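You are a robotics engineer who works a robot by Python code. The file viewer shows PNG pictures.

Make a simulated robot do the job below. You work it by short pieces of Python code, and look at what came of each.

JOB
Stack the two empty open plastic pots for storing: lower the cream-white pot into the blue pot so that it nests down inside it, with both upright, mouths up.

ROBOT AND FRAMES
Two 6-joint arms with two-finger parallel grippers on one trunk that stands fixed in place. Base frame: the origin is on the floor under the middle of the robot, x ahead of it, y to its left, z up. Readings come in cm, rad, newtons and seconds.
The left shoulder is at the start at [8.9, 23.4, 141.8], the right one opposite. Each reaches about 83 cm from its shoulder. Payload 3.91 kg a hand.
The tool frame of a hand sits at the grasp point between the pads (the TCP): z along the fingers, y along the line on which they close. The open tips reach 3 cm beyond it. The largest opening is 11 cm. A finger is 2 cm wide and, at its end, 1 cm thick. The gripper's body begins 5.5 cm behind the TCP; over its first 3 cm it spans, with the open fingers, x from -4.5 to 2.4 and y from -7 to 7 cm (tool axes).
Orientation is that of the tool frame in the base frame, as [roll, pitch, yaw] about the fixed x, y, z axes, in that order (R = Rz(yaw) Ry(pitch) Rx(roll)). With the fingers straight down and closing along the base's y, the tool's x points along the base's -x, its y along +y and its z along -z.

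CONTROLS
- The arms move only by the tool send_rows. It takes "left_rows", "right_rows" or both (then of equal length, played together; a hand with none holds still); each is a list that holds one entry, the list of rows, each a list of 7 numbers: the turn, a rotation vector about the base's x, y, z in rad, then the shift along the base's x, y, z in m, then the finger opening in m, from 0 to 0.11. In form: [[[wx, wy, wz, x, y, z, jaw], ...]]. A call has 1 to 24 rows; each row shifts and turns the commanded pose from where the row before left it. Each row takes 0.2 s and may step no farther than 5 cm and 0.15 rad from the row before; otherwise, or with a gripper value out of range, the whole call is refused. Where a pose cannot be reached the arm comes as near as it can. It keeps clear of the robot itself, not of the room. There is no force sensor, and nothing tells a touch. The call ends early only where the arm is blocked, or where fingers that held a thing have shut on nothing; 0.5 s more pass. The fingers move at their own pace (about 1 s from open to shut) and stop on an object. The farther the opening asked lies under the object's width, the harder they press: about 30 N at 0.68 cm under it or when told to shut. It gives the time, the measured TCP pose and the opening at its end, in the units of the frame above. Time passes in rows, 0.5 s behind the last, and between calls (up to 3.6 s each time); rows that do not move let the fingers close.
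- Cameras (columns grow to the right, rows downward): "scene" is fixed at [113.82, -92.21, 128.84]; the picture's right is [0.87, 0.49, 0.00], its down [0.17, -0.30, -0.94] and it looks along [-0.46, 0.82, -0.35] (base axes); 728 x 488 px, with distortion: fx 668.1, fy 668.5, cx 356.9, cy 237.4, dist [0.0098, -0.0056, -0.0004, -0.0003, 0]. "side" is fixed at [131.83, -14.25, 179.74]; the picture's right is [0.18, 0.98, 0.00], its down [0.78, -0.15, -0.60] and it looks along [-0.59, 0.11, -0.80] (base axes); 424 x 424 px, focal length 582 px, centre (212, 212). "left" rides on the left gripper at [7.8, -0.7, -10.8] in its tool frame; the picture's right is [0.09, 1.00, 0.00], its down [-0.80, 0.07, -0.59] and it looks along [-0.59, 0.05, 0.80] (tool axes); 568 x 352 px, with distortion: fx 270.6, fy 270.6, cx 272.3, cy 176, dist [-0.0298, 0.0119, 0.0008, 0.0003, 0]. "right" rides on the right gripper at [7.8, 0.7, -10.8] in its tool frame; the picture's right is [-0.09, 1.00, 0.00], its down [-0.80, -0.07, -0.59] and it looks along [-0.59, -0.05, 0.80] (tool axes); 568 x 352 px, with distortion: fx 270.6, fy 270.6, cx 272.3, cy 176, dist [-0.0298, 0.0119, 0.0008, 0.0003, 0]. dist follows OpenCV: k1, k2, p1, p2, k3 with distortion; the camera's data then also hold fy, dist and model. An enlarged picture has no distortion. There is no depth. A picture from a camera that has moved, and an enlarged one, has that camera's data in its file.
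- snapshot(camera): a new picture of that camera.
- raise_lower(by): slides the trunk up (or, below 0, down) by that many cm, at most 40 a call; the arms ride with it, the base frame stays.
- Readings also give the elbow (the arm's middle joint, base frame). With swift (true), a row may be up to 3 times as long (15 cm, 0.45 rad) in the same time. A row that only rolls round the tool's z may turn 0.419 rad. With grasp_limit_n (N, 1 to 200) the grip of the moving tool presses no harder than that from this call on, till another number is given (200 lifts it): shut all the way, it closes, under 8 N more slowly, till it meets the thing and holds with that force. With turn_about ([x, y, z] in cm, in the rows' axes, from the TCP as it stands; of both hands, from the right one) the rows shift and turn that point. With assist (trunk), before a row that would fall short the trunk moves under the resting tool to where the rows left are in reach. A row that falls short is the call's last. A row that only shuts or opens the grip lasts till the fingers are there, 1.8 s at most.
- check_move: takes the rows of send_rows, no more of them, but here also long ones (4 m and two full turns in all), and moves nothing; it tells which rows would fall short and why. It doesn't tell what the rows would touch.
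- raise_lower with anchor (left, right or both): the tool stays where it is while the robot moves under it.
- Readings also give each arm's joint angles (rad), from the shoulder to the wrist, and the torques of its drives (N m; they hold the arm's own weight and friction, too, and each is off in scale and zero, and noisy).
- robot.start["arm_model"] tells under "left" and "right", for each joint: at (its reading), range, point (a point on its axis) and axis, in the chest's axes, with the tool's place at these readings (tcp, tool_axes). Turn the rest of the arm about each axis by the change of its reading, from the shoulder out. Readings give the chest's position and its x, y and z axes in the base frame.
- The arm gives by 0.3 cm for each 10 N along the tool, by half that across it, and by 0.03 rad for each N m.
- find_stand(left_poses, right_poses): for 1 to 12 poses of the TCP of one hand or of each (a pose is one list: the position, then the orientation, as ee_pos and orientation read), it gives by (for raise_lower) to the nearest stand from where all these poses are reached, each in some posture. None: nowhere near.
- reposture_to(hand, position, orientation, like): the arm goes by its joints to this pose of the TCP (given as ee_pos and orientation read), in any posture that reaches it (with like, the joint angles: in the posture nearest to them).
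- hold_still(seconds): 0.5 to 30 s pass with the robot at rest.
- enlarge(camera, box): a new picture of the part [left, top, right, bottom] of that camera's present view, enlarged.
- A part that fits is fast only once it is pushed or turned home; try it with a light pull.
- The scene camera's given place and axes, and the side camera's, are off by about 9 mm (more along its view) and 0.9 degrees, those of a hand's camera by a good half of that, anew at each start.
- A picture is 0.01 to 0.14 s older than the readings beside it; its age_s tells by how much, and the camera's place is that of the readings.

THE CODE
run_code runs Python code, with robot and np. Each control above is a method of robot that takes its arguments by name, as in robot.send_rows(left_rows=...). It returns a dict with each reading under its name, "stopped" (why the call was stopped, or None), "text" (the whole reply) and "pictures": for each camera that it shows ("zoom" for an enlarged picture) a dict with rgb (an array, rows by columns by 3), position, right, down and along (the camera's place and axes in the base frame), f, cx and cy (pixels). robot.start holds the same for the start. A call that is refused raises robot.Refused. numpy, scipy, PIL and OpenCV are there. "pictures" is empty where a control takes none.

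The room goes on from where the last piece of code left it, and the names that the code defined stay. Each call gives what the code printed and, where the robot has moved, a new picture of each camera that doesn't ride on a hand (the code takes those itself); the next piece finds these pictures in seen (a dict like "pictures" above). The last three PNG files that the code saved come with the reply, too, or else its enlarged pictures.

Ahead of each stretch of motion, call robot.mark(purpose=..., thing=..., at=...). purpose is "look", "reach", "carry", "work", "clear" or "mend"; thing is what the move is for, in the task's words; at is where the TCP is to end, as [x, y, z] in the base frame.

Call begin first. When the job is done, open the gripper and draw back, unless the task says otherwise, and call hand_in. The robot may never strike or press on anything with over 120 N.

Request:
begin()

```text
The code runs in /workdir/runs/start0.
t: 0.0
left_ee_pos: [55.92, 18.79, 103.3]
left_orientation: [3.141, -0.002, -3.14]
left_opening: 10.98
left_joint angles: [0.546, 0.019, 0.0, 1.463, 0.056, -1.988, 0.143]
left_joint torques: [14.77, 1.7, 0.84, 3.47, 0.0, 0.22, -0.05]
left_elbow: [28.57, 22.72, 112.85]
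right_ee_pos: [51.75, -27.31, 101.49]
right_orientation: [-3.141, -0.003, 3.141]
right_opening: 11.0
right_joint angles: [0.398, 0.209, 0.0, 1.602, 0.232, -1.983, 0.112]
right_joint torques: [13.51, 3.57, -0.07, 3.6, 0.06, 0.31, 0.04]
right_elbow: [23.84, -29.82, 110.77]
trunk travel left (down, up): [-91.0, 3.0]
chest position: [0.56, -0.06, 141.6]
chest axes: [[1.0, 0.0, -0.0042], [0.0, 1.0, 0.0004], [0.0042, -0.0004, 1.0]]
at 0 s; pictures: scene, side
```

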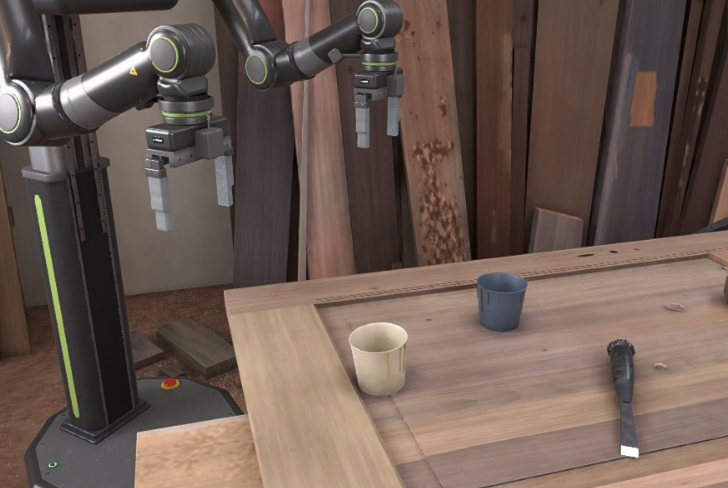

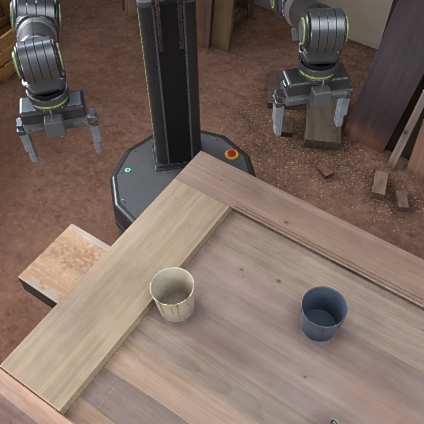

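```python
from PIL import Image
import json
print(robot.start.keys())
for k,p in robot.start['pictures'].items():
    print(k,{a:(b if a!='rgb' else b.shape) for a,b in p.items()})
Z={}
for n,c,b in [('sc_c','scene',[335,310,425,400]),('sc_b','scene',[457,257,547,347]),('si_c','side',[135,257,209,331]),('si_b','side',[287,277,361,351])]:
    r=robot.enlarge(camera=c,box=b)
    Z[n]=r['pictures']['zoom']
    print(n,{a:(b if a!='rgb' else b.shape) for a,b in Z[n].items()})
    Image.fromarray(Z[n]['rgb']).save(n+'.png')
print(robot.start['arm_model'])
```

```text
dict_keys(['stopped', 'text', 't', 'left_ee_pos', 'left_orientation', 'left_opening', 'left_joint angles', 'left_joint torques', 'left_elbow', 'right_ee_pos', 'right_orientation', 'right_opening', 'right_joint angles', 'right_joint torques', 'right_elbow', 'trunk travel left (down, up)', 'chest position', 'chest axes', 'pictures', 'arm_model'])
scene {'position': array([113.82, -92.21, 128.84]), 'right': array([0.87  , 0.4931, 0.    ]), 'down': array([ 0.1709, -0.3015, -0.938 ]), 'along': array([-0.4625,  0.8161, -0.3466]), 'f': 668.1, 'cx': 356.9, 'cy': 237.4, 'fy': 668.5, 'dist': array([ 0.0098, -0.0056, -0.0004, -0.0003,  0.    ]), 'model': 'radial', 'age_s': 0.019, 'rgb': (488, 728, 3)}
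right {'position': array([ 44.08, -26.75, 112.16]), 'right': array([8.680e-02, 9.962e-01, 6.000e-04]), 'down': array([ 0.8024, -0.0703,  0.5926]), 'along': array([ 0.5904, -0.051 , -0.8056]), 'f': 270.6, 'cx': 272.3, 'cy': 176.0, 'fy': 270.6, 'dist': array([-0.0298,  0.0119,  0.0008,  0.0003,  0.    ]), 'model': 'radial', 'age_s': 0.027, 'rgb': (352, 568, 3)}
left {'position': array([ 47.9 ,  18.09, 114.17]), 'right': array([-8.790e-02,  9.961e-01, -7.000e-04]), 'down': array([0.8018, 0.0712, 0.5933]), 'along': array([ 0.5911,  0.0516, -0.805 ]), 'f': 270.6, 'cx': 272.3, 'cy': 176.0, 'fy': 270.6, 'dist': array([-0.0298,  0.0119,  0.0008,  0.0003,  0.    ]), 'model': 'radial', 'age_s': 0.046, 'rgb': (352, 568, 3)}
side {'position': array([131.83, -14.25, 179.74]), 'right': array([0.1836, 0.983 , 0.    ]), 'down': array([ 0.7832, -0.1463, -0.6043]), 'along': array([-0.594 ,  0.111 , -0.7968]), 'f': 582.5, 'cx': 212.0, 'cy': 212.0, 'age_s': 0.022, 'rgb': (424, 424, 3)}
sc_c {'position': array([113.82, -92.21, 128.84]), 'right': array([0.87  , 0.4931, 0.    ]), 'down': array([ 0.1709, -0.3015, -0.938 ]), 'along': array([-0.4625,  0.8161, -0.3466]), 'f': 3605.7, 'cx': 239.1, 'cy': -391.6, 'age_s': 0.019, 'rgb': (485, 728, 3)}
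sc_b {'position': array([113.82, -92.21, 128.84]), 'right': array([0.87  , 0.4931, 0.    ]), 'down': array([ 0.1709, -0.3015, -0.938 ]), 'along': array([-0.4625,  0.8161, -0.3466]), 'f': 3605.7, 'cx': -418.9, 'cy': -106.0, 'age_s': 0.019, 'rgb': (485, 728, 3)}
si_c {'position': array([131.83, -14.25, 179.74]), 'right': array([0.1836, 0.983 , 0.    ]), 'down': array([ 0.7832, -0.1463, -0.6043]), 'along': array([-0.594 ,  0.111 , -0.7968]), 'f': 3337.4, 'cx': 441.2, 'cy': -257.8, 'age_s': 0.022, 'rgb': (424, 424, 3)}
si_b {'position': array([131.83, -14.25, 179.74]), 'right': array([0.1836, 0.983 , 0.    ]), 'down': array([ 0.7832, -0.1463, -0.6043]), 'along': array([-0.594 ,  0.111 , -0.7968]), 'f': 3337.4, 'cx': -429.7, 'cy': -372.4, 'age_s': 0.022, 'rgb': (424, 424, 3)}
{'left': {'at': [0.54664, 0.01937, 0.0, 1.46224, 0.05637, -1.98706, 0.14259], 'range': [[-1.15192, 2.96706], [-0.40143, 2.56563], [0.0, 0.0], [0.03491, 2.51327], [-2.86234, 2.86234], [-2.00713, 2.00713], [-3.00197, 3.00197]], 'point': [[7.4, 16.56, 0.04], [8.3, 23.5, 0.29], [13.65, 23.33, -8.74], [27.84, 22.68, -28.8], [37.05, 21.47, -26.81], [54.84, 18.92, -18.7], [54.88, 18.92, -24.2]], 'axis': [[0.001, -0.969, -0.247], [0.8522, -0.1284, 0.5073], [0.0, 0.0, 0.0], [-0.1186, -0.9916, -0.0517], [-0.9024, 0.1294, -0.4111], [-0.1418, -0.9899, -0.0003], [-0.0073, 0.0007, 1.0]], 'slides': [False, False, False, False, False, False, False], 'tcp': [54.98, 18.91, -37.7], 'tool_axes': [[-1.0, -0.0004, -0.0073], [-0.0004, 1.0, -0.0007], [0.0073, -0.0007, -1.0]]}, 'right': {'at': [0.39759, 0.20874, 0.0, 1.60204, 0.23143, -1.98269, 0.111], 'range': [[-1.15192, 2.96706], [-0.40143, 2.56563], [0.0, 0.0], [0.03491, 2.51327], [-2.86234, 2.86234], [-2.00713, 2.00713], [-3.00197, 3.00197]], 'point': [[7.4, -16.44, 0.06],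 [8.07, -23.41, 0.19], [12.17, -25.39, -9.27], [23.59, -29.8, -30.58], [32.85, -29.23, -28.59], [50.75, -27.22, -20.56], [50.79, -27.23, -26.06]], 'axis': [[-0.001, -0.9688, 0.2478], [-0.9204, -0.096, -0.3791], [0.0, 0.0, 0.0], [0.0151, -0.9774, 0.2107], [0.9077, 0.1018, 0.407], [0.1109, -0.9938, 0.0012], [0.0074, -0.0004, -1.0]], 'slides': [False, False, False, False, False, False, False], 'tcp': [50.89, -27.23, -39.56], 'tool_axes': [[-1.0, -0.0001, -0.0074], [-0.0001, 1.0, -0.0004], [0.0074, -0.0004, -1.0]]}}
at 0 s; pictures: sc_b.png, si_c.png, si_b.png
```

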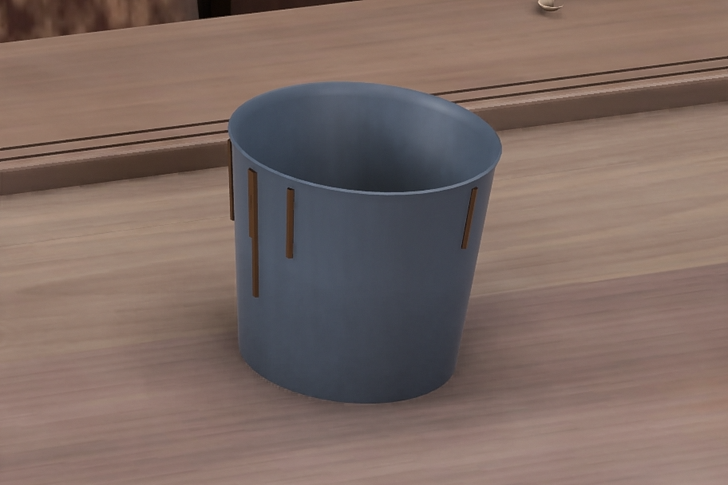

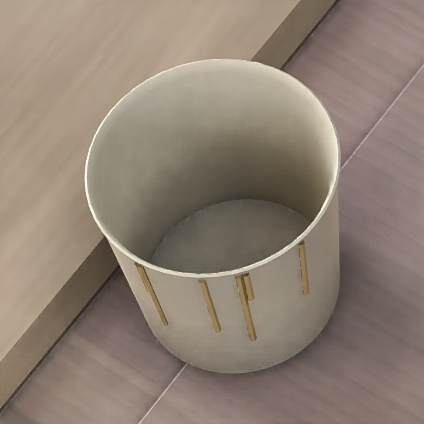

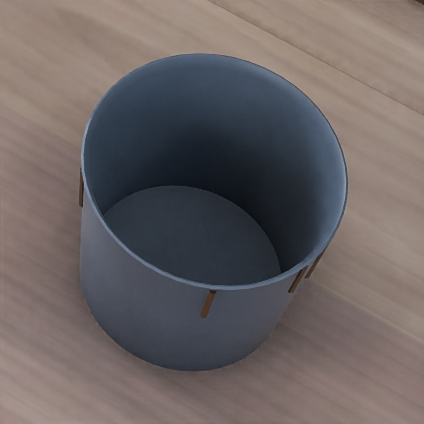

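```python
Image.fromarray(Z['sc_c']['rgb']).save('sc_c.png')
for k in ['left','right']:
    Image.fromarray(robot.start['pictures'][k]['rgb']).resize((1136,704),Image.LANCZOS).save(k+'0.png')
```

```text
at 0 s; pictures: sc_c.png, left0.png, right0.png
```

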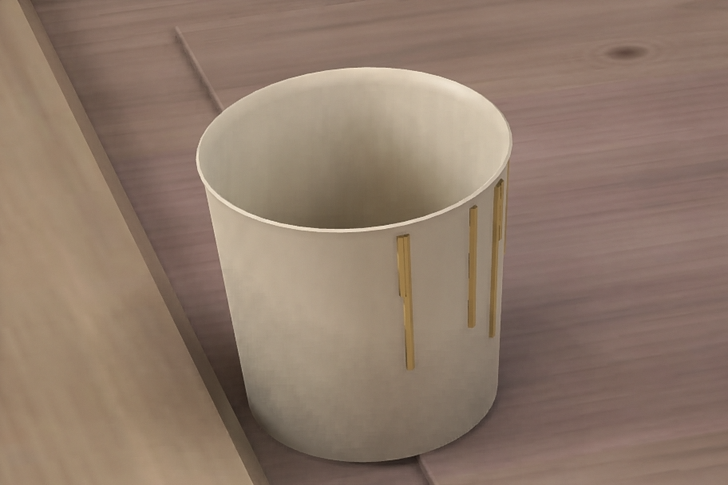

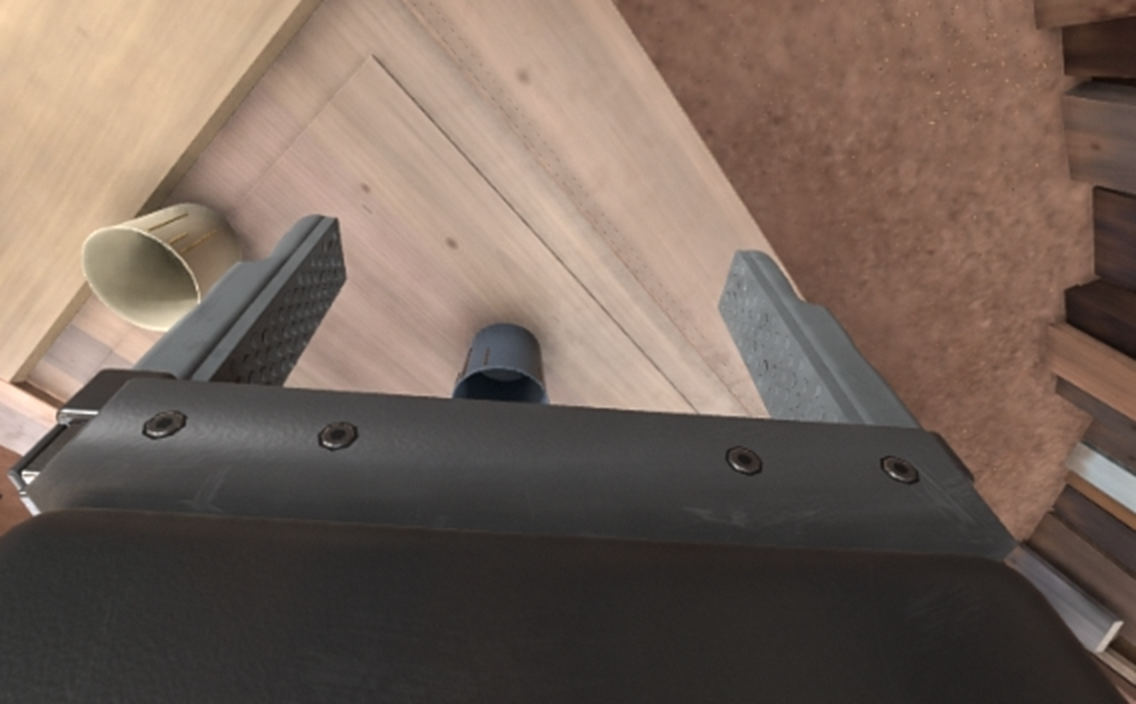

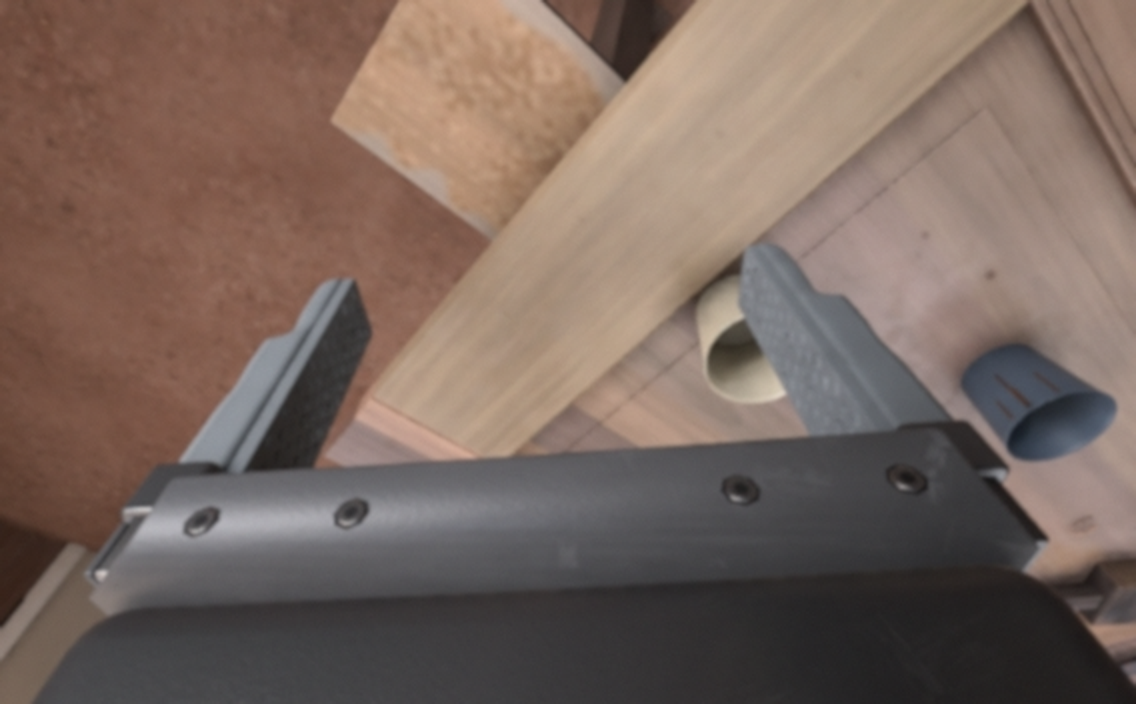

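```python
import cv2
from scipy.optimize import least_squares
from scipy.spatial.transform import Rotation as Rot
def proj(p,X):
    X=np.atleast_2d(X).astype(float)
    d=X-p['position']; x=d@p['right']; y=d@p['down']; z=d@p['along']
    x=x/z;y=y/z
    if 'dist' in p:
        k1,k2,p1,p2,k3=p['dist']; r2=x*x+y*y; s=1+k1*r2+k2*r2**2+k3*r2**3
        x,y=x*s+2*p1*x*y+p2*(r2+2*x*x), y*s+p1*(r2+2*y*y)+2*p2*x*y
    return np.c_[p['f']*x+p['cx'],p.get('fy',p['f'])*y+p['cy']]
def ray(p,uv):
    uv=np.atleast_2d(uv).astype(float)
    K=np.array([[p['f'],0,p['cx']],[0,p.get('fy',p['f']),p['cy']],[0,0,1]])
    n=cv2.undistortPoints(uv[:,None,:],K,np.array(p['dist']) if 'dist' in p else None)[:,0]
    d=n[:,:1]*p['right']+n[:,1:]*p['down']+p['along']
    return d/np.linalg.norm(d,axis=1)[:,None]
def onz(p,uv,z):
    d=ray(p,uv); return p['position']+d*((z-p['position'][2])/d[:,2])[:,None]
def tri(obs):
    A=np.zeros((3,3));b=np.zeros(3)
    for p,uv in obs:
        d=ray(p,uv)[0];M=np.eye(3)-np.outer(d,d);A+=M;b+=M@p['position']
    X=np.linalg.solve(A,b)
    return X,[np.linalg.norm(np.cross(X-p['position'],ray(p,uv)[0])) for p,uv in obs]
def circ(P):
    A=np.c_[2*P[:,:2],np.ones(len(P))];s=np.linalg.lstsq(A,(P[:,:2]**2).sum(1),rcond=None)[0]
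    r=np.sqrt(s[2]+s[0]**2+s[1]**2)
    return s[:2],r,np.std(np.linalg.norm(P[:,:2]-s[:2],axis=1))
rim={'sc_c':[(196,158),(365,67),(512,148),(340,233),(230,105),(290,76),(440,77),(490,108),(494,184),(430,218),(270,222),(215,195)],
'sc_b':[(228,128),(335,82),(502,150),(390,195),(260,94),(420,92),(475,116),(470,182),(300,181),(250,158)],
'si_c':[(85,180),(220,59),(340,155),(200,277),(120,100),(300,82),(310,233),(120,250)],
'si_b':[(82,152),(195,53),(348,185),(235,290),(120,81),(300,96),(315,261),(130,250)]}
base={'sc_c':[(250,415),(290,446),(365,462),(430,451),(480,422),(496,395)],
'sc_b':[(240,357),(270,382),(320,399),(370,403),(420,396),(452,374)],
'si_c':[(157,340),(190,365),(235,373),(285,360),(320,332),(339,292)],
'si_b':[(82,290),(105,333),(150,363),(195,371),(245,358),(280,325)]}
for n in 'cb':
    for z in [76,78,80,82,84]:
        print(n,z,[ (c.round(2),round(r,2),round(e,3)) for c,r,e in [circ(onz(Z[k+'_'+n],rim[k+'_'+n],z)) for k in ['sc','si']]])
    for z in [66,68,70,72,74]:
        print(' base',n,z,[ (c.round(2),round(r,2),round(e,3)) for c,r,e in [circ(onz(Z[k+'_'+n],base[k+'_'+n],z)) for k in ['sc','si']]])
```

```text
c 76 [(array([69.34, -6.76]), np.float64(4.94), np.float64(0.223)), (array([ 71.6 , -11.25]), np.float64(4.5), np.float64(0.072))]
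c 78 [(array([ 71.02, -10.  ]), np.float64(4.75), np.float64(0.214)), (array([ 72.76, -11.31]), np.float64(4.41), np.float64(0.07))]
c 80 [(array([ 72.71, -13.23]), np.float64(4.56), np.float64(0.206)), (array([ 73.92, -11.37]), np.float64(4.33), np.float64(0.069))]
c 82 [(array([ 74.39, -16.47]), np.float64(4.38), np.float64(0.197)), (array([ 75.08, -11.43]), np.float64(4.24), np.float64(0.067))]
c 84 [(array([ 76.07, -19.7 ]), np.float64(4.19), np.float64(0.189)), (array([ 76.24, -11.49]), np.float64(4.15), np.float64(0.066))]
 base c 66 [(array([68.67, -4.35]), np.float64(4.04), np.float64(0.06)), (array([ 70.87, -10.77]), np.float64(3.91), np.float64(0.022))]
 base c 68 [(array([70.11, -7.15]), np.float64(3.91), np.float64(0.058)), (array([ 71.94, -10.83]), np.float64(3.84), np.float64(0.021))]
 base c 70 [(array([71.54, -9.95]), np.float64(3.78), np.float64(0.056)), (array([ 73.02, -10.89]), np.float64(3.77), np.float64(0.021))]
 base c 72 [(array([ 72.98, -12.74]), np.float64(3.65), np.float64(0.055)), (array([ 74.09, -10.95]), np.float64(3.7), np.float64(0.021))]
 base c 74 [(array([ 74.42, -15.54]), np.float64(3.52), np.float64(0.053)), (array([ 75.16, -11.01]), np.float64(3.63), np.float64(0.02))]
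b 76 [(array([80.  , 24.26]), np.float64(4.84), np.float64(0.061)), (array([81.82, 17.86]), np.float64(4.56), np.float64(0.066))]
b 78 [(array([81.28, 19.86]), np.float64(4.66), np.float64(0.058)), (array([82.79, 17.24]), np.float64(4.47), np.float64(0.065))]
b 80 [(array([82.56, 15.45]), np.float64(4.48), np.float64(0.056)), (array([83.75, 16.62]), np.float64(4.38), np.float64(0.064))]
b 82 [(array([83.84, 11.04]), np.float64(4.29), np.float64(0.054)), (array([84.71, 16.  ]), np.float64(4.29), np.float64(0.062))]
b 84 [(array([85.12,  6.63]), np.float64(4.11), np.float64(0.052)), (array([85.68, 15.38]), np.float64(4.21), np.float64(0.061))]
 base b 66 [(array([79.21, 26.83]), np.float64(4.02), np.float64(0.013)), (array([80.96, 18.5 ]), np.float64(3.91), np.float64(0.027))]
 base b 68 [(array([80.31, 23.04]), np.float64(3.89), np.float64(0.012)), (array([81.85, 17.93]), np.float64(3.85), np.float64(0.026))]
 base b 70 [(array([81.41, 19.26]), np.float64(3.76), np.float64(0.012)), (array([82.75, 17.35]), np.float64(3.78), np.float64(0.026))]
 base b 72 [(array([82.51, 15.47]), np.float64(3.63), np.float64(0.012)), (array([83.64, 16.78]), np.float64(3.71), np.float64(0.025))]
 base b 74 [(array([83.62, 11.68]), np.float64(3.5), np.float64(0.011)), (array([84.54, 16.2 ]), np.float64(3.64), np.float64(0.025))]
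at 0 s; pictures: none, as the robot has not moved
```

```python
from scipy.ndimage import map_coordinates, gaussian_filter
def refine_ell(img,pts,w=7,n=90,iters=3,sig=1.0):
    im=gaussian_filter(img.astype(float),(sig,sig,0))
    pts=np.array(pts,np.float32)
    for it in range(iters):
        (cx,cy),(a,b),ang=cv2.fitEllipse(pts.astype(np.float32)); a/=2;b/=2;t=np.radians(ang)
        R=np.array([[np.cos(t),-np.sin(t)],[np.sin(t),np.cos(t)]])
        th=np.linspace(0,2*np.pi,n,endpoint=False)
        P=np.c_[a*np.cos(th),b*np.sin(th)]@R.T+[cx,cy]
        N=np.c_[np.cos(th)/a,np.sin(th)/b]@R.T;N/=np.linalg.norm(N,axis=1)[:,None]
        s=np.arange(-w,w+.01,.25); out=[]
        for p,nn in zip(P,N):
            q=p+s[:,None]*nn
            v=np.stack([map_coordinates(im[...,c],[q[:,1],q[:,0]],order=1) for c in range(3)],1)
            g=np.linalg.norm(np.gradient(v,axis=0),axis=1)
            out.append(q[np.argmax(g)])
        pts=np.array(out); w=max(2.5,w*.6)
    return pts
RP={}
ims=[]
for n in rim:
    RP[n]=refine_ell(Z[n]['rgb'],rim[n],w=4)
    im=Z[n]['rgb'].copy()
    for p in RP[n]: cv2.circle(im,tuple(np.round(p).astype(int)),1,(255,0,0),-1)
    for p in base[n]: cv2.circle(im,tuple(np.round(p).astype(int)),1,(0,255,0),-1)
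    if n[1]=='c': im=im[50:474,150:574]
    ims.append(im)
    P=onz(Z[n],RP[n],79.2)
    print(n,circ(P),cv2.fitEllipse(P[:,:2].astype(np.float32)))
Image.fromarray(np.vstack([np.hstack(ims[:2]),np.hstack(ims[2:])])).save('ov.png')
```

```text
sc_c (array([ 72.02413252, -11.82777068]), np.float64(4.58769231904476), np.float64(0.21515991384301783)) ((72.03176879882812, -11.82356071472168), (8.555259704589844, 9.758966445922852), 174.93353271484375)
sc_b (array([82.03346194, 17.34823648]), np.float64(4.531997302453745), np.float64(0.055461722795484884)) ((82.03359985351562, 17.34830093383789), (9.017255783081055, 9.11570930480957), 3.206660509109497)
si_c (array([ 73.33863001, -11.39292783]), np.float64(4.301494859526399), np.float64(0.10350345776572456)) ((73.340087890625, -11.391406059265137), (8.316676139831543, 8.881690979003906), 21.375654220581055)
si_b (array([83.26875891, 16.91191301]), np.float64(4.405113669219008), np.float64(0.033424303355124786)) ((83.26883697509766, 16.911834716796875), (8.781353950500488, 8.840853691101074), 159.68284606933594)
at 0 s; pictures: ov.png
```

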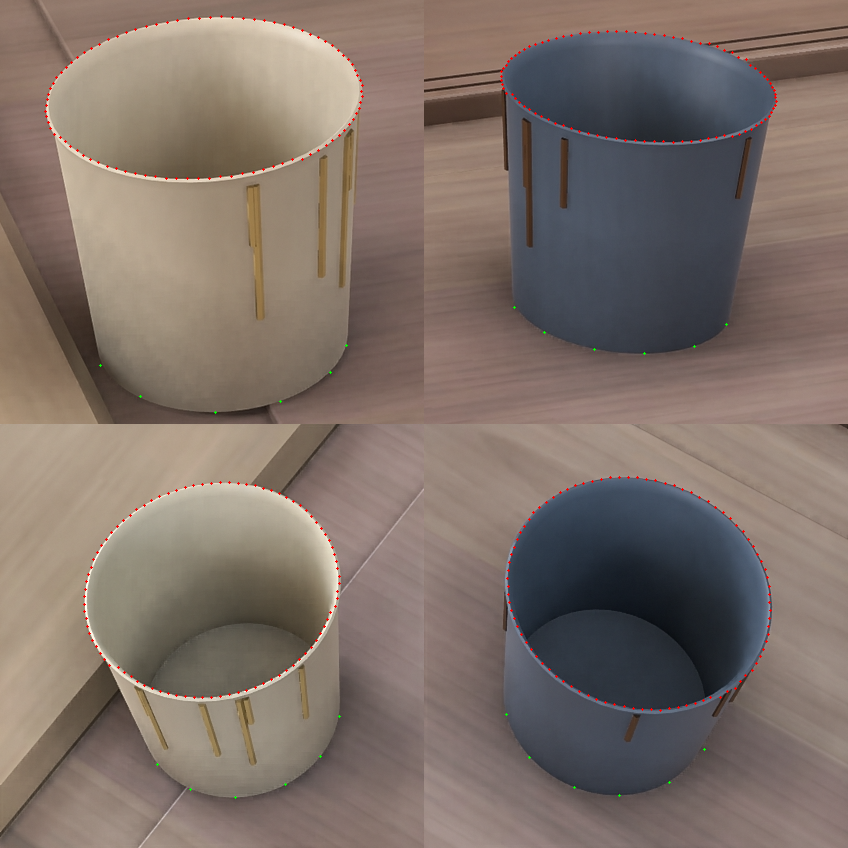

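```python
def onplane(p,uv,c,nrm):
    d=ray(p,uv); t=((c-p['position'])@nrm)/(d@nrm); return p['position']+d*t[:,None]
def circ3(c,nrm,r,n=360):
    a=np.cross([0,1,0],nrm);a/=np.linalg.norm(a);b=np.cross(nrm,a)
    th=np.linspace(0,2*np.pi,n,endpoint=False)
    return c+r*(np.cos(th)[:,None]*a+np.sin(th)[:,None]*b)
def cres(p,uv,c,nrm,r):
    uv=np.array(uv,float)
    Q=proj(p,circ3(c,nrm,r,720)); T=np.roll(Q,-1,0)-np.roll(Q,1,0); T/=np.linalg.norm(T,axis=1)[:,None]
    i=np.argmin(((uv[:,None]-Q[None])**2).sum(2),1)
    d=uv-Q[i]; return d[:,0]*T[i,1]-d[:,1]*T[i,0]
def nv(a,b):
    v=np.array([a,b,1.]);return v/np.linalg.norm(v)
for n in 'cb':
    d1=ray(Z['sc_'+n],np.mean(rim['sc_'+n],0))[0];d2=ray(Z['si_'+n],np.mean(rim['si_'+n],0))[0]
    e=np.cross(d1,d2);e/=np.linalg.norm(e)
    def f(x):
        c=x[:3];nr=nv(x[3],x[4]);o=[]
        for k,sg in [('sc',1),('si',-1)]:
            k=k+'_'+n
            o.append(cres(Z[k],RP[k],c+sg*x[8]*e,nr,x[5]))
            o.append(2*cres(Z[k],base[k],c+sg*x[8]*e-nr*x[7],nr,x[6]))
        return np.concatenate(o)
    s=least_squares(f,([73,-11.5,79] if n=='c' else [83,17,79.5])+[0,0,4.4,3.7,8.5,0],loss='soft_l1')
    print(n,s.x.round(3),np.std(s.fun),e)
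def Rtool(tilt,az):
    R0=np.diag([-1.,1,-1])
    return Rot.from_euler('z',az,degrees=True).as_matrix()@Rot.from_euler('y',-tilt,degrees=True).as_matrix()@R0
def eul(R): return Rot.from_matrix(R).as_euler('xyz')
for tilt in [0,30,40,45,50,55,60]:
    poses=[[72,-11,80.5,*eul(Rtool(tilt,-28))],[72,-11,92,*eul(Rtool(tilt,-28))],[81.5,17,92,*eul(Rtool(tilt,-5))],[81.5,17,82,*eul(Rtool(tilt,-5))]]
    try:
        r=robot.find_stand(left_poses=[list(map(float,p)) for p in poses]);print(tilt,r['text'])
    except Exception as ex: print(tilt,ex)
```

```text
c [ 7.2355e+01 -1.1472e+01  7.8719e+01 -5.4000e-02 -6.7000e-02  4.4290e+00
  3.7180e+00  8.1390e+00  6.0400e-01] 1.4110093788290468 [-0.85818298 -0.13980618  0.49393947]
b [ 8.2637e+01  1.6952e+01  7.9164e+01  1.0000e-03 -1.1000e-02  4.4260e+00
  3.7040e+00  8.1430e+00  5.5500e-01] 1.3495806234231016 [-0.9074043  -0.0759059   0.41334698]
0 by: None
30 by: None
40 by: -40.0
45 by: -40.0
50 by: -40.0
55 by: -50.0
60 by: -50.0
at 0 s; pictures: scene, side
```

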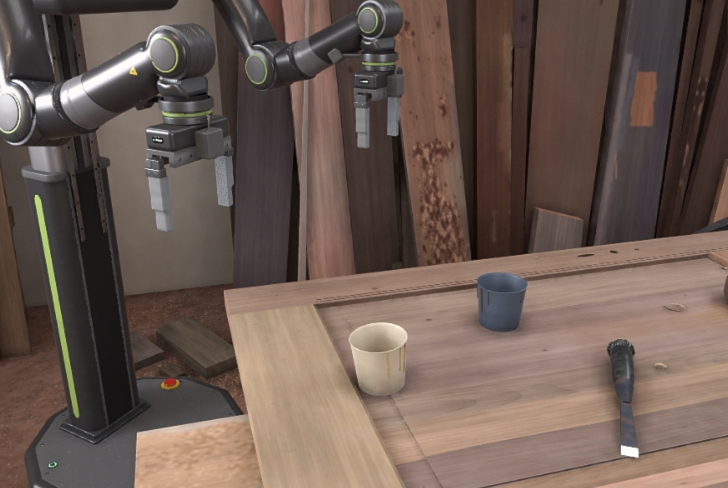

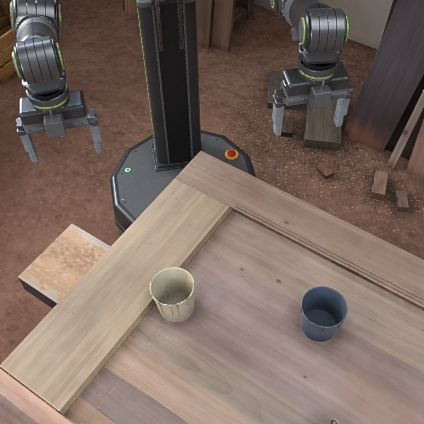

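```python
np.set_printoptions(suppress=True,precision=3,linewidth=160)
S=robot.start['pictures']
Image.fromarray(S['scene']['rgb']).resize((1456,976),Image.LANCZOS).save('a.png')
Image.fromarray(S['side']['rgb']).resize((1272,1272),Image.LANCZOS).save('b.png')
for nm,a,b in [('corner',(224,290),(201,151)),('inner',(314,305),(231,208)),('board c1',(137,433),(73,224))]:
    print(nm,tri([(S['scene'],a),(S['side'],b)]))
print(onz(S['side'],[(201,151),(0,368),(423,278),(231,208),(64,413)],73))
print(onz(S['side'],[(73,224),(19,277),(58,303),(111,247)],68))
AM=robot.start['arm_model']
def fk(hand,q,chest=None,axes=None):
    m=AM[hand];R=np.eye(3);t=np.zeros(3);pts=[]
    for i in range(7):
        p=np.array(m['point'][i]);a=np.array(m['axis'][i])
        pts.append(R@p+t)
        if np.linalg.norm(a)>0:
            Ri=Rot.from_rotvec(a/np.linalg.norm(a)*(q[i]-m['at'][i])).as_matrix()
            t=t+R@(p-Ri@p);R=R@Ri
    P=R@np.array(m['tcp'])+t;T=R@np.array(m['tool_axes']).T
    C=np.array(robot.start['chest axes']).T
    if chest is None: chest=robot.start['chest position']
    return C@P+chest,C@T,np.array(pts)@C.T+chest
def ik(hand,P,R,dz,q0=None):
    m=AM[hand];idx=[0,1,3,4,5,6];rg=np.array(m['range'])[idx]
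    ch=np.array(robot.start['chest position'])+[0,0,dz]
    def full(x):
        q=np.zeros(7);q[idx]=x;return q
    def f(x):
        p,T,_=fk(hand,full(x),ch);return np.r_[p-P,30*Rot.from_matrix(T@R.T).as_rotvec()]
    x0=np.clip(np.array(m['at'] if q0 is None else q0)[idx],rg[:,0]+1e-4,rg[:,1]-1e-4)
    s=least_squares(f,x0,bounds=(rg[:,0],rg[:,1]))
    return full(s.x),np.linalg.norm(s.fun),fk(hand,full(s.x),ch)[2]
print(fk('left',robot.start['left_joint angles']))
for tilt in [45,50,55,60,65]:
  for dz in [-20,-25,-30,-35,-40]:
    o=[]
    for P,az in [([71,-11,80.3],-28),([81.2,17,90],-5),([81.2,17,82],-5)]:
        q,e,pts=ik('left',np.array(P),Rtool(tilt,az),dz);o.append((round(e,2),round(q[3],2),pts[3].round(0)))
    print(tilt,dz,*[f'{a} {b} {c}|' for a,b,c in o])
```

```text
corner (array([30.693,  1.473, 71.731]), [np.float64(0.8258826823408759), np.float64(0.825882682340861)])
inner (array([49.715,  5.37 , 71.352]), [np.float64(0.7968848211505701), np.float64(0.7968848211505717)])
board c1 (array([ 41.366, -32.754,  63.348]), [np.float64(0.8605056842200441), np.float64(0.8605056842200699)])
[[ 32.953   1.431  73.   ]
 [ 81.605 -46.088  73.   ]
 [ 77.705  41.324  73.   ]
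 [ 51.923   5.151  73.   ]
 [ 92.503 -34.343  73.   ]]
[[ 45.99  -31.729  68.   ]
 [ 58.464 -44.12   68.   ]
 [ 66.609 -35.783  68.   ]
 [ 54.202 -23.402  68.   ]]
(array([ 55.345,  18.859, 103.667]), array([[-1.   , -0.001,  0.002],
       [-0.001,  1.   , -0.   ],
       [-0.002, -0.   , -1.   ]]), array([[  7.96 ,  16.5  , 141.616],
       [  8.86 ,  23.44 , 141.864],
       [ 14.166,  23.271, 132.808],
       [ 28.259,  22.622, 112.679],
       [ 37.477,  21.411, 114.631],
       [ 55.3  ,  18.86 , 122.668],
       [ 55.312,  18.863, 117.168]]))
45 -20 0.0 0.31 [ 35.   8. 104.]| 0.0 0.69 [ 39.  22. 104.]| 0.37 0.12 [ 41.  20. 108.]|
45 -25 0.0 0.67 [33.  8. 97.]| 0.0 0.83 [39. 23. 99.]| 0.0 0.56 [39. 22. 99.]|
45 -30 0.0 0.84 [33.  8. 92.]| 0.0 0.91 [40. 23. 96.]| 0.0 0.75 [39. 22. 94.]|
45 -35 0.0 0.96 [34.  8. 87.]| 0.0 0.96 [41. 23. 93.]| 0.0 0.87 [40. 23. 90.]|
45 -40 0.0 1.03 [35.  8. 84.]| 0.0 0.97 [42. 23. 90.]| 0.0 0.94 [41. 23. 86.]|
50 -20 0.0 0.42 [ 34.   9. 102.]| 0.0 0.76 [ 38.  22. 102.]| 0.0 0.24 [ 40.  21. 105.]|
50 -25 0.0 0.73 [32.  9. 95.]| 0.0 0.89 [38. 23. 98.]| 0.0 0.64 [38. 22. 97.]|
50 -30 0.0 0.9 [32.  8. 90.]| 0.0 0.98 [39. 23. 94.]| 0.0 0.82 [38. 22. 92.]|
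50 -35 0.0 1.01 [32.  8. 86.]| 0.0 1.03 [40. 23. 91.]| 0.0 0.93 [39. 23. 88.]|
50 -40 0.0 1.09 [33.  7. 82.]| 0.0 1.05 [42. 23. 88.]| 0.0 1.01 [40. 23. 85.]|
55 -20 0.0 0.47 [ 33.   9. 101.]| 0.0 0.8 [ 37.  22. 101.]| 0.0 0.35 [ 39.  21. 103.]|
55 -25 0.0 0.76 [31.  9. 94.]| 0.0 0.94 [37. 23. 96.]| 0.0 0.69 [37. 22. 96.]|
55 -30 0.0 0.94 [31.  8. 89.]| 0.0 1.03 [38. 23. 92.]| 0.0 0.87 [37. 23. 91.]|
55 -35 0.0 1.06 [31.  8. 85.]| 0.0 1.09 [39. 23. 89.]| 0.0 0.98 [38. 23. 87.]|
55 -40 0.0 1.14 [32.  7. 81.]| 0.0 1.12 [41. 24. 87.]| 0.0 1.06 [39. 23. 83.]|
60 -20 0.0 0.48 [ 32.   9. 100.]| 0.0 0.83 [ 36.  22. 100.]| 0.0 0.38 [ 38.  21. 102.]|
60 -25 0.0 0.78 [30.  9. 93.]| 0.0 0.97 [36. 23. 95.]| 0.0 0.71 [36. 22. 95.]|
60 -30 0.0 0.96 [30.  8. 88.]| 0.0 1.07 [37. 23. 91.]| 0.0 0.89 [36. 23. 90.]|
60 -35 0.0 1.08 [30.  8. 84.]| 0.0 1.14 [39. 23. 88.]| 0.0 1.02 [37. 23. 85.]|
60 -40 0.0 1.17 [31.  7. 80.]| 0.0 1.17 [40. 24. 85.]| 0.0 1.1 [38. 23. 82.]|
65 -20 0.0 0.45 [32.  9. 99.]| 0.0 0.84 [35. 22. 99.]| 0.0 0.36 [ 37.  21. 101.]|
65 -25 0.0 0.78 [30.  9. 93.]| 0.0 0.99 [36. 23. 94.]| 0.0 0.72 [35. 22. 94.]|
65 -30 0.0 0.97 [29.  8. 87.]| 0.0 1.1 [36. 23. 90.]| 0.0 0.91 [35. 23. 89.]|
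65 -35 0.0 1.1 [29.  8. 83.]| 0.0 1.17 [38. 23. 87.]| 0.0 1.04 [36. 23. 84.]|
65 -40 0.08 1.19 [30.  7. 79.]| 0.0 1.21 [39. 24. 84.]| 0.0 1.13 [37. 23. 81.]|
at 0 s; pictures: a.png, b.png
```

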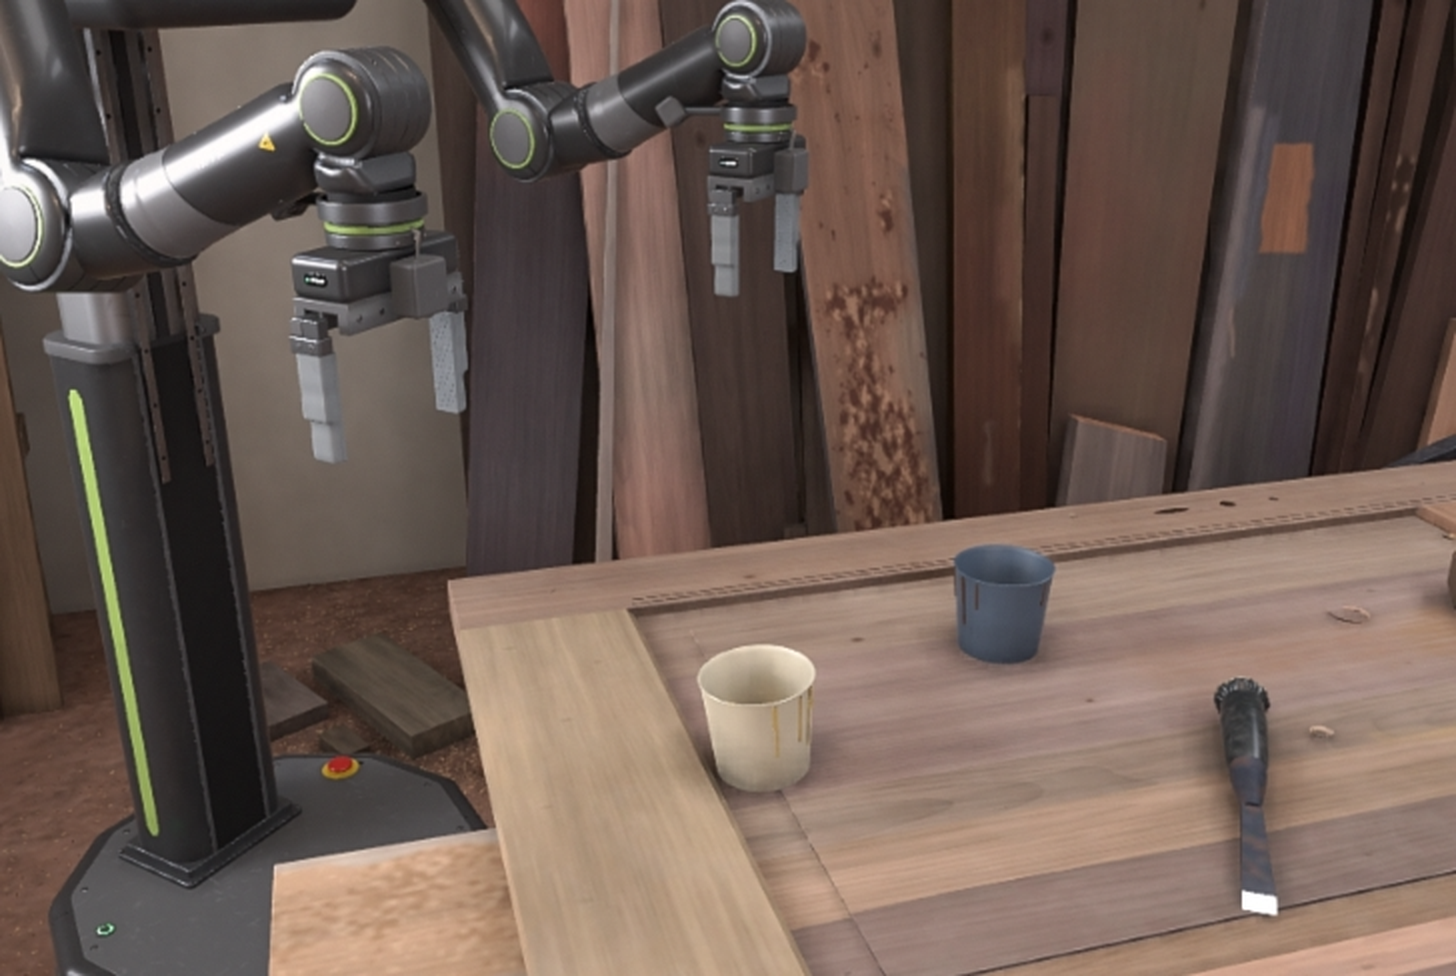

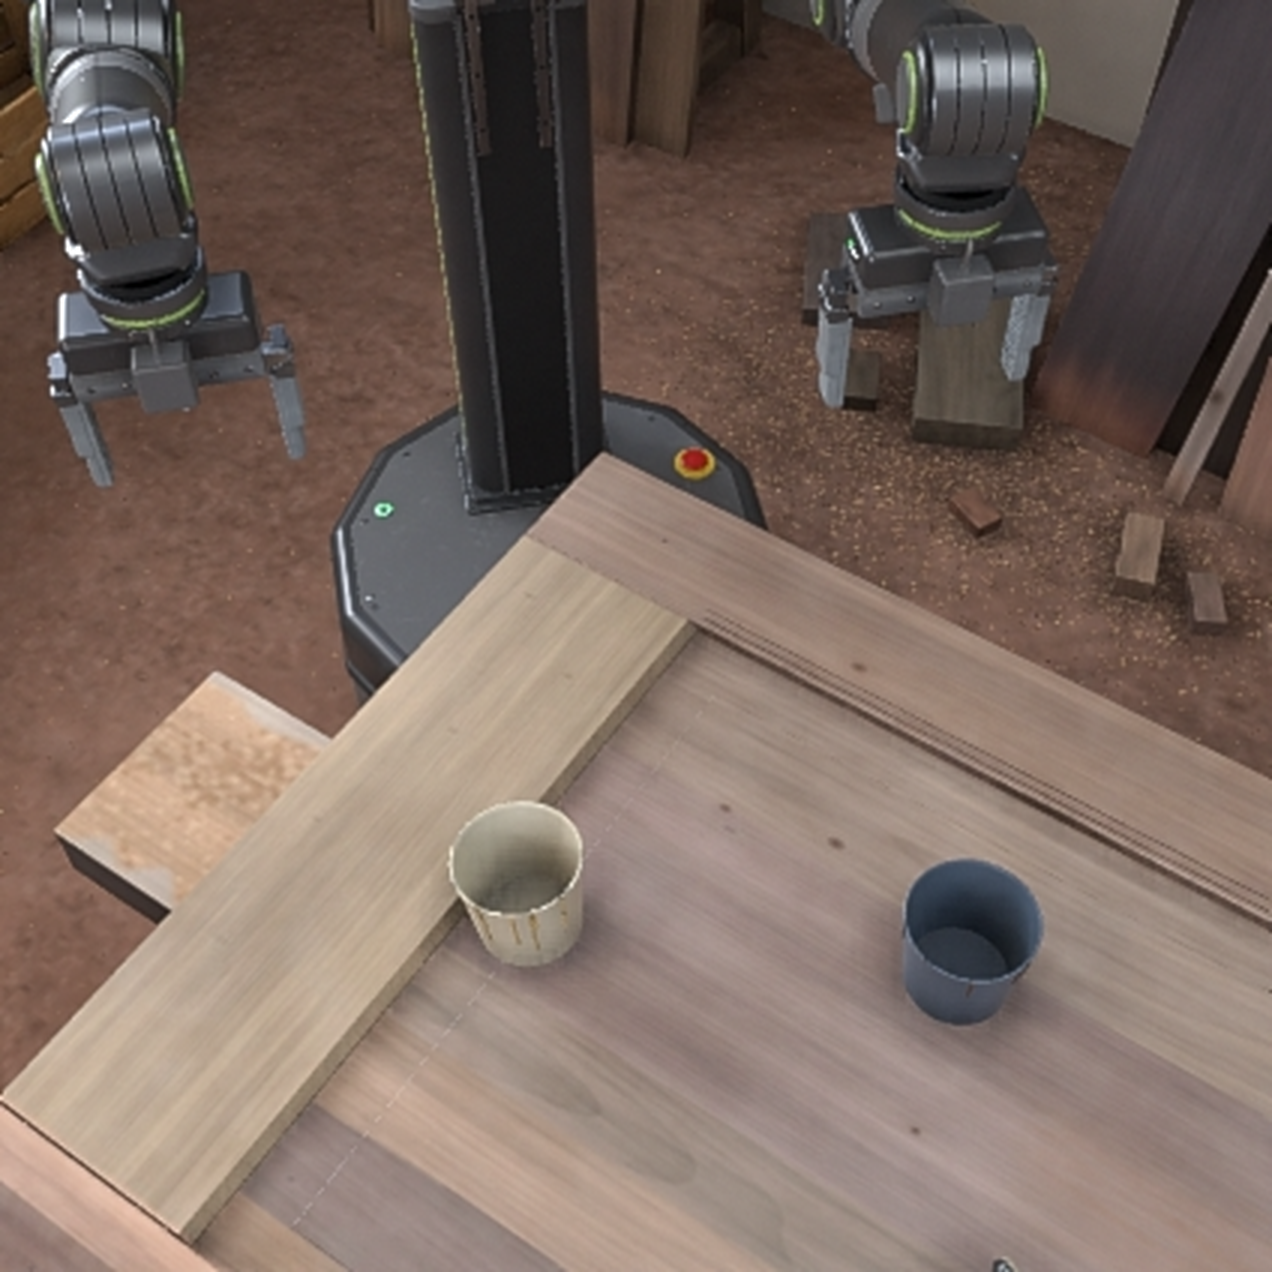

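```python
def pose(r,h): return np.array(r[h+'_ee_pos']),Rot.from_euler('xyz',r[h+'_orientation']).as_matrix()
def zoom_at(cam,X,half):
    u,v=proj(S[cam],X)[0]
    hw=half*(728/488 if cam=='scene' else 1)
    W,H=S[cam]['rgb'].shape[1::-1]
    u=np.clip(u,hw,W-hw);v=np.clip(v,half,H-half)
    return robot.enlarge(camera=cam,box=[int(u-hw),int(v-half),int(u+hw),int(v+half)])['pictures']['zoom']
def tipbox(P,R,op,sg):
    return np.array([P+R@np.array([x,sg*(op/2+y),3]) for x,y in [(-1,0),(1,0),(1,1),(-1,1)]])
def drawpoly(im,p,X,col,closed=True):
    cv2.polylines(im,[np.round(proj(p,X)*16).astype(np.int32)],closed,col,1,cv2.LINE_AA,4)
rows=[]
for h in ['left','right']:
    P,R=pose(robot.start,h);row=[]
    for cam in ['scene','side']:
        z=zoom_at(cam,P,55);Z[h+'0'+cam]=z;im=z['rgb'].copy()
        for sg in (1,-1): drawpoly(im,z,tipbox(P,R,11,sg),(255,0,0))
        print(im.shape)
        c=np.zeros((490,im.shape[1],3),np.uint8);c[:im.shape[0]]=im;row.append(c)
    Image.fromarray(np.hstack(row)).save(h+'_tips.png')
```

```text
(485, 728, 3)
(424, 424, 3)
(485, 728, 3)
(424, 424, 3)
at 0 s; pictures: left_tips.png, right_tips.png
```

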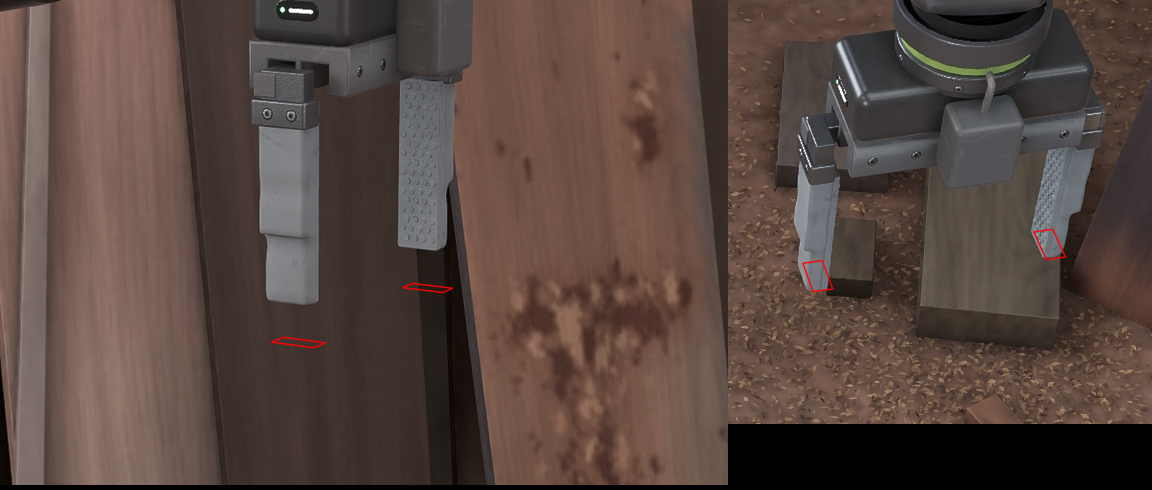

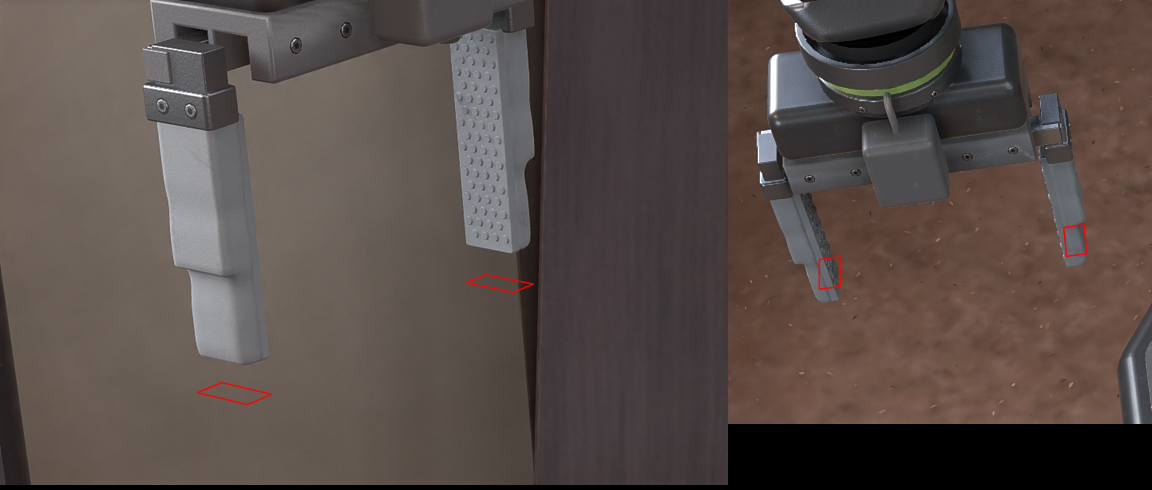

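```python
PL0=pose(robot.start,'left');PR0=pose(robot.start,'right')
CAMS=['scene','side','left','right']
def corr(p,cam,cal,Rt=None):
    d=cal[6*CAMS.index(cam):][:6];q=dict(p)
    w,t=d[:3],d[3:]
    if Rt is not None: w=Rt@w;t=Rt@t
    M=Rot.from_rotvec(w).as_matrix()
    q['position']=p['position']+t
    for a in ['right','down','along']: q[a]=M@p[a]
    return q
def tp(PR,x,y,z=3): return PR[0]+PR[1]@np.array([x,y,z])
# (cam, pic, Rt, uv, X, sigma)
known=[('scene',Z['left0scene'],None,(398,246),tp(PL0,1,5.5),2.5),('scene',Z['left0scene'],None,(438,250),tp(PL0,-1,5.5),2.5),('scene',Z['left0scene'],None,(319,301),tp(PL0,-1,-5.5),2.5),
('side',Z['left0side'],None,(98,291),tp(PL0,-1,-5.5),2.5),('side',Z['left0side'],None,(313,258),tp(PL0,-1,5.5),2.5),
('scene',Z['right0scene'],None,(466,244),tp(PR0,1,5.5),3),('scene',Z['right0scene'],None,(513,253),tp(PR0,-1,5.5),3),('scene',Z['right0scene'],None,(269,356),tp(PR0,-1,-5.5),3),
('side',Z['right0side'],None,(110,300),tp(PR0,-1,-5.5),2.5),('side',Z['right0side'],None,(338,267),tp(PR0,-1,5.5),2.5)]
for uv,(x,y) in zip([(338,217),(347,277),(737,250),(719,308)],[(1,-5.5),(-1,-5.5),(1,5.5),(-1,5.5)]):
    known.append(('left',S['left'],PL0[1],np.array(uv)/2,tp(PL0,x,y),1.2))
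for uv,(x,y) in zip([(354,279),(372,330),(746,245),(739,298)],[(1,-5.5),(-1,-5.5),(1,5.5),(-1,5.5)]):
    known.append(('right',S['right'],PR0[1],np.array(uv)/2,tp(PR0,x,y),1.5))
a=np.array
sd=lambda u,v:('side',S['side'],None,a([u,v])/3,.7); sc=lambda u,v:('scene',S['scene'],None,a([u,v])/2,.7)
lf=lambda u,v:('left',S['left'],PL0[1],a([u,v])/2,.7); rt=lambda u,v:('right',S['right'],PR0[1],a([u,v])/2,.8)
feats={'A':[sd(725,807),lf(365,188),rt(925,234)],'B':[sd(835,843),('scene',Z['sc_c'],None,(626,52),2),lf(451,243),rt(990,274)],
'C':[sd(858,666),lf(523,76)],'P':[lf(373,55),rt(983,108),('scene',Z['sc_c'],None,(177,28),2)],'D':[sd(915,1131),sc(1089,699)],
'corner':[sc(448,580),sd(603,452)],'inner':[sc(628,609),sd(694,625)]}
rims={'c':[('scene',Z['sc_c'],None,RP['sc_c'][::4],2),('side',Z['si_c'],None,RP['si_c'][::4],2),('left',S['left'],PL0[1],a([(82,255),(95,231),(120,225),(160,240),(190,270),(200,295),(105,303),(140,327)])/2,1)],
'b':[('scene',Z['sc_b'],None,RP['sc_b'][::4],2),('side',Z['si_b'],None,RP['si_b'][::4],2)]}
def BA():
    F=list(feats);X0=[tri([(o[1],o[3]) for o in feats[k]])[0] for k in F]
    x0=np.r_[np.zeros(24),72.3,-11.5,78.7,-.05,-.06,4.4,82.6,17,79.1,0,0,4.4,np.ravel(X0)]
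    sig=np.r_[[.012]*3,[.7]*3,[.012]*3,[.7]*3,[.008]*3,[.4]*3,[.008]*3,[.4]*3]
    def f(x):
        cal=x[:24];o=[cal/sig]
        for c,p,Rt,uv,X,s in known:o.append((proj(corr(p,c,cal,Rt),X)[0]-uv)/s)
        for i,k in enumerate(F):
            for c,p,Rt,uv,s in feats[k]:o.append((proj(corr(p,c,cal,Rt),x[36+3*i:39+3*i])[0]-uv)/s)
        for k,y in [('c',x[24:30]),('b',x[30:36])]:
            for c,p,Rt,uv,s in rims[k]:o.append(cres(corr(p,c,cal,Rt),uv,y[:3],nv(y[3],y[4]),y[5])/s)
        o.append(x[33:35]/.004)
        return np.concatenate(o)
    s=least_squares(f,x0,loss='soft_l1',x_scale='jac')
    print('cal',s.x[:24].reshape(4,6));print('cream',s.x[24:30],'blue',s.x[30:36]);print(dict(zip(F,s.x[36:].reshape(-1,3))));print('rms',np.std(s.fun));print(s.fun[24:24+2*len(known)].round(1))
    return s.x
XB=BA();cal=XB[:24]
```

```text
cal [[-0.012 -0.006 -0.006 -0.495 -0.171 -0.038]
 [-0.01   0.007 -0.006  0.474  0.52  -0.033]
 [ 0.003 -0.002  0.001 -0.863  0.314  0.009]
 [-0.009  0.002  0.004  0.115 -0.136 -0.03 ]]
cream [ 71.817 -11.471  77.344  -0.058  -0.048   4.496] blue [82.329 17.293 77.388 -0.001  0.002  4.497]
{'A': array([65.94 ,  4.489, 69.323]), 'B': array([70.509, 11.738, 69.208]), 'C': array([56.06 , 17.287, 70.356]), 'P': array([55.815,  5.935, 68.997]), 'D': array([92.472, 11.286, 69.285]), 'corner': array([29.392,  2.044, 69.869]), 'inner': array([48.855,  5.82 , 69.59 ])}
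rms 0.5413265679291986
[-0.2 -0.2 -0.1  0.2  0.8  0.1  0.6  0.  -0.1  0.5 -0.8 -0.2 -0.5 -0.   0.6 -0.1  0.4 -0.3 -0.7 -0.1  0.2 -0.5  0.4  1.5  0.  -0.7 -0.6  0.4 -0.  -1.2  0.4
  1.  -0.1 -1.2 -0.6  1.8]
at 0 s; pictures: none, as the robot has not moved
```

```python
def align(n):
    ax=np.cross([0,0,1.],n);s=np.linalg.norm(ax)
    return np.eye(3) if s<1e-9 else Rot.from_rotvec(ax/s*np.arcsin(s)).as_matrix()
def rows_from(P0,R0,Ps,Rs,jaws):
    out=[]
    for P,R,j in zip(Ps,Rs,jaws):
        out.append([*map(float,Rot.from_matrix(R@R0.T).as_rotvec()),*map(float,(P-P0)/100),float(j)]);P0,R0=P,R
    return out
def ease(n):
    t=np.arange(1,n+1)/n;return t*t*(3-2*t)
def line(P0,R0,P1,R1,n,j0,j1=None):
    s=ease(n);w=Rot.from_matrix(R1@R0.T).as_rotvec();j1=j0 if j1 is None else j1
    return rows_from(P0,R0,[P0+(P1-P0)*k for k in s],[Rot.from_rotvec(w*k).as_matrix()@R0 for k in s],j0+(j1-j0)*s)
Cc=XB[24:27].copy();Nc=nv(XB[27],XB[28]);Cb=XB[30:33].copy()
Rg=align(Nc)@Rtool(50,-25)
OFF=np.array([0.1,0,2.0])
Pg=Cc-Rg@OFF
Ppre=Pg-6.5*Rg[:,2]
DZ=-26
print(Pg,Ppre)
for P,R in [(Ppre,Rg),(Pg,Rg),(Cb+[0,0,11]-Rtool(50,-8)@OFF,Rtool(50,-8)),(Cb+[0,0,1.5]-Rtool(50,-8)@OFF,Rtool(50,-8))]:
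    q,e,pts=ik('left',P,R,DZ);print(q,round(e,3),pts[3])
rows=line(*PL0,Ppre-[0,0,DZ],Rg,12,0.11)
print(np.linalg.norm(np.array(rows)[:,:3],axis=1).max(),np.linalg.norm(np.array(rows)[:,3:6],axis=1).max())
print(robot.check_move(left_rows=[rows])['text'])
```

```text
[ 70.409 -10.915  78.655] [65.658 -9.008 82.66 ]
[ 0.629 -0.401  0.     1.153 -0.172 -0.89  -0.2  ] 2.684 [26.966  8.137 90.025]
[ 0.797 -0.386  0.     0.75  -0.303 -0.634  0.038] 0.0 [30.731  7.752 93.298]
[ 0.924  0.115  0.     0.934  0.16  -0.958  0.017] 0.0 [38.211 23.556 96.407]
[ 0.907  0.088  0.     0.643  0.171 -0.652 -0.029] 0.0 [37.758 22.743 95.774]
0.12579385343791177 0.03707617279406288
left hand would fall short: row 6, 7, 8, 9, 10, 11, 12 (row 6: the arm would meet the robot's body; short by 2.3 cm and 0.087 rad; the last pose is in reach with the trunk moved by -35.0 cm; with assist the robot looks for a place from which the rows are in reach)
at 0 s; pictures: scene, side
```

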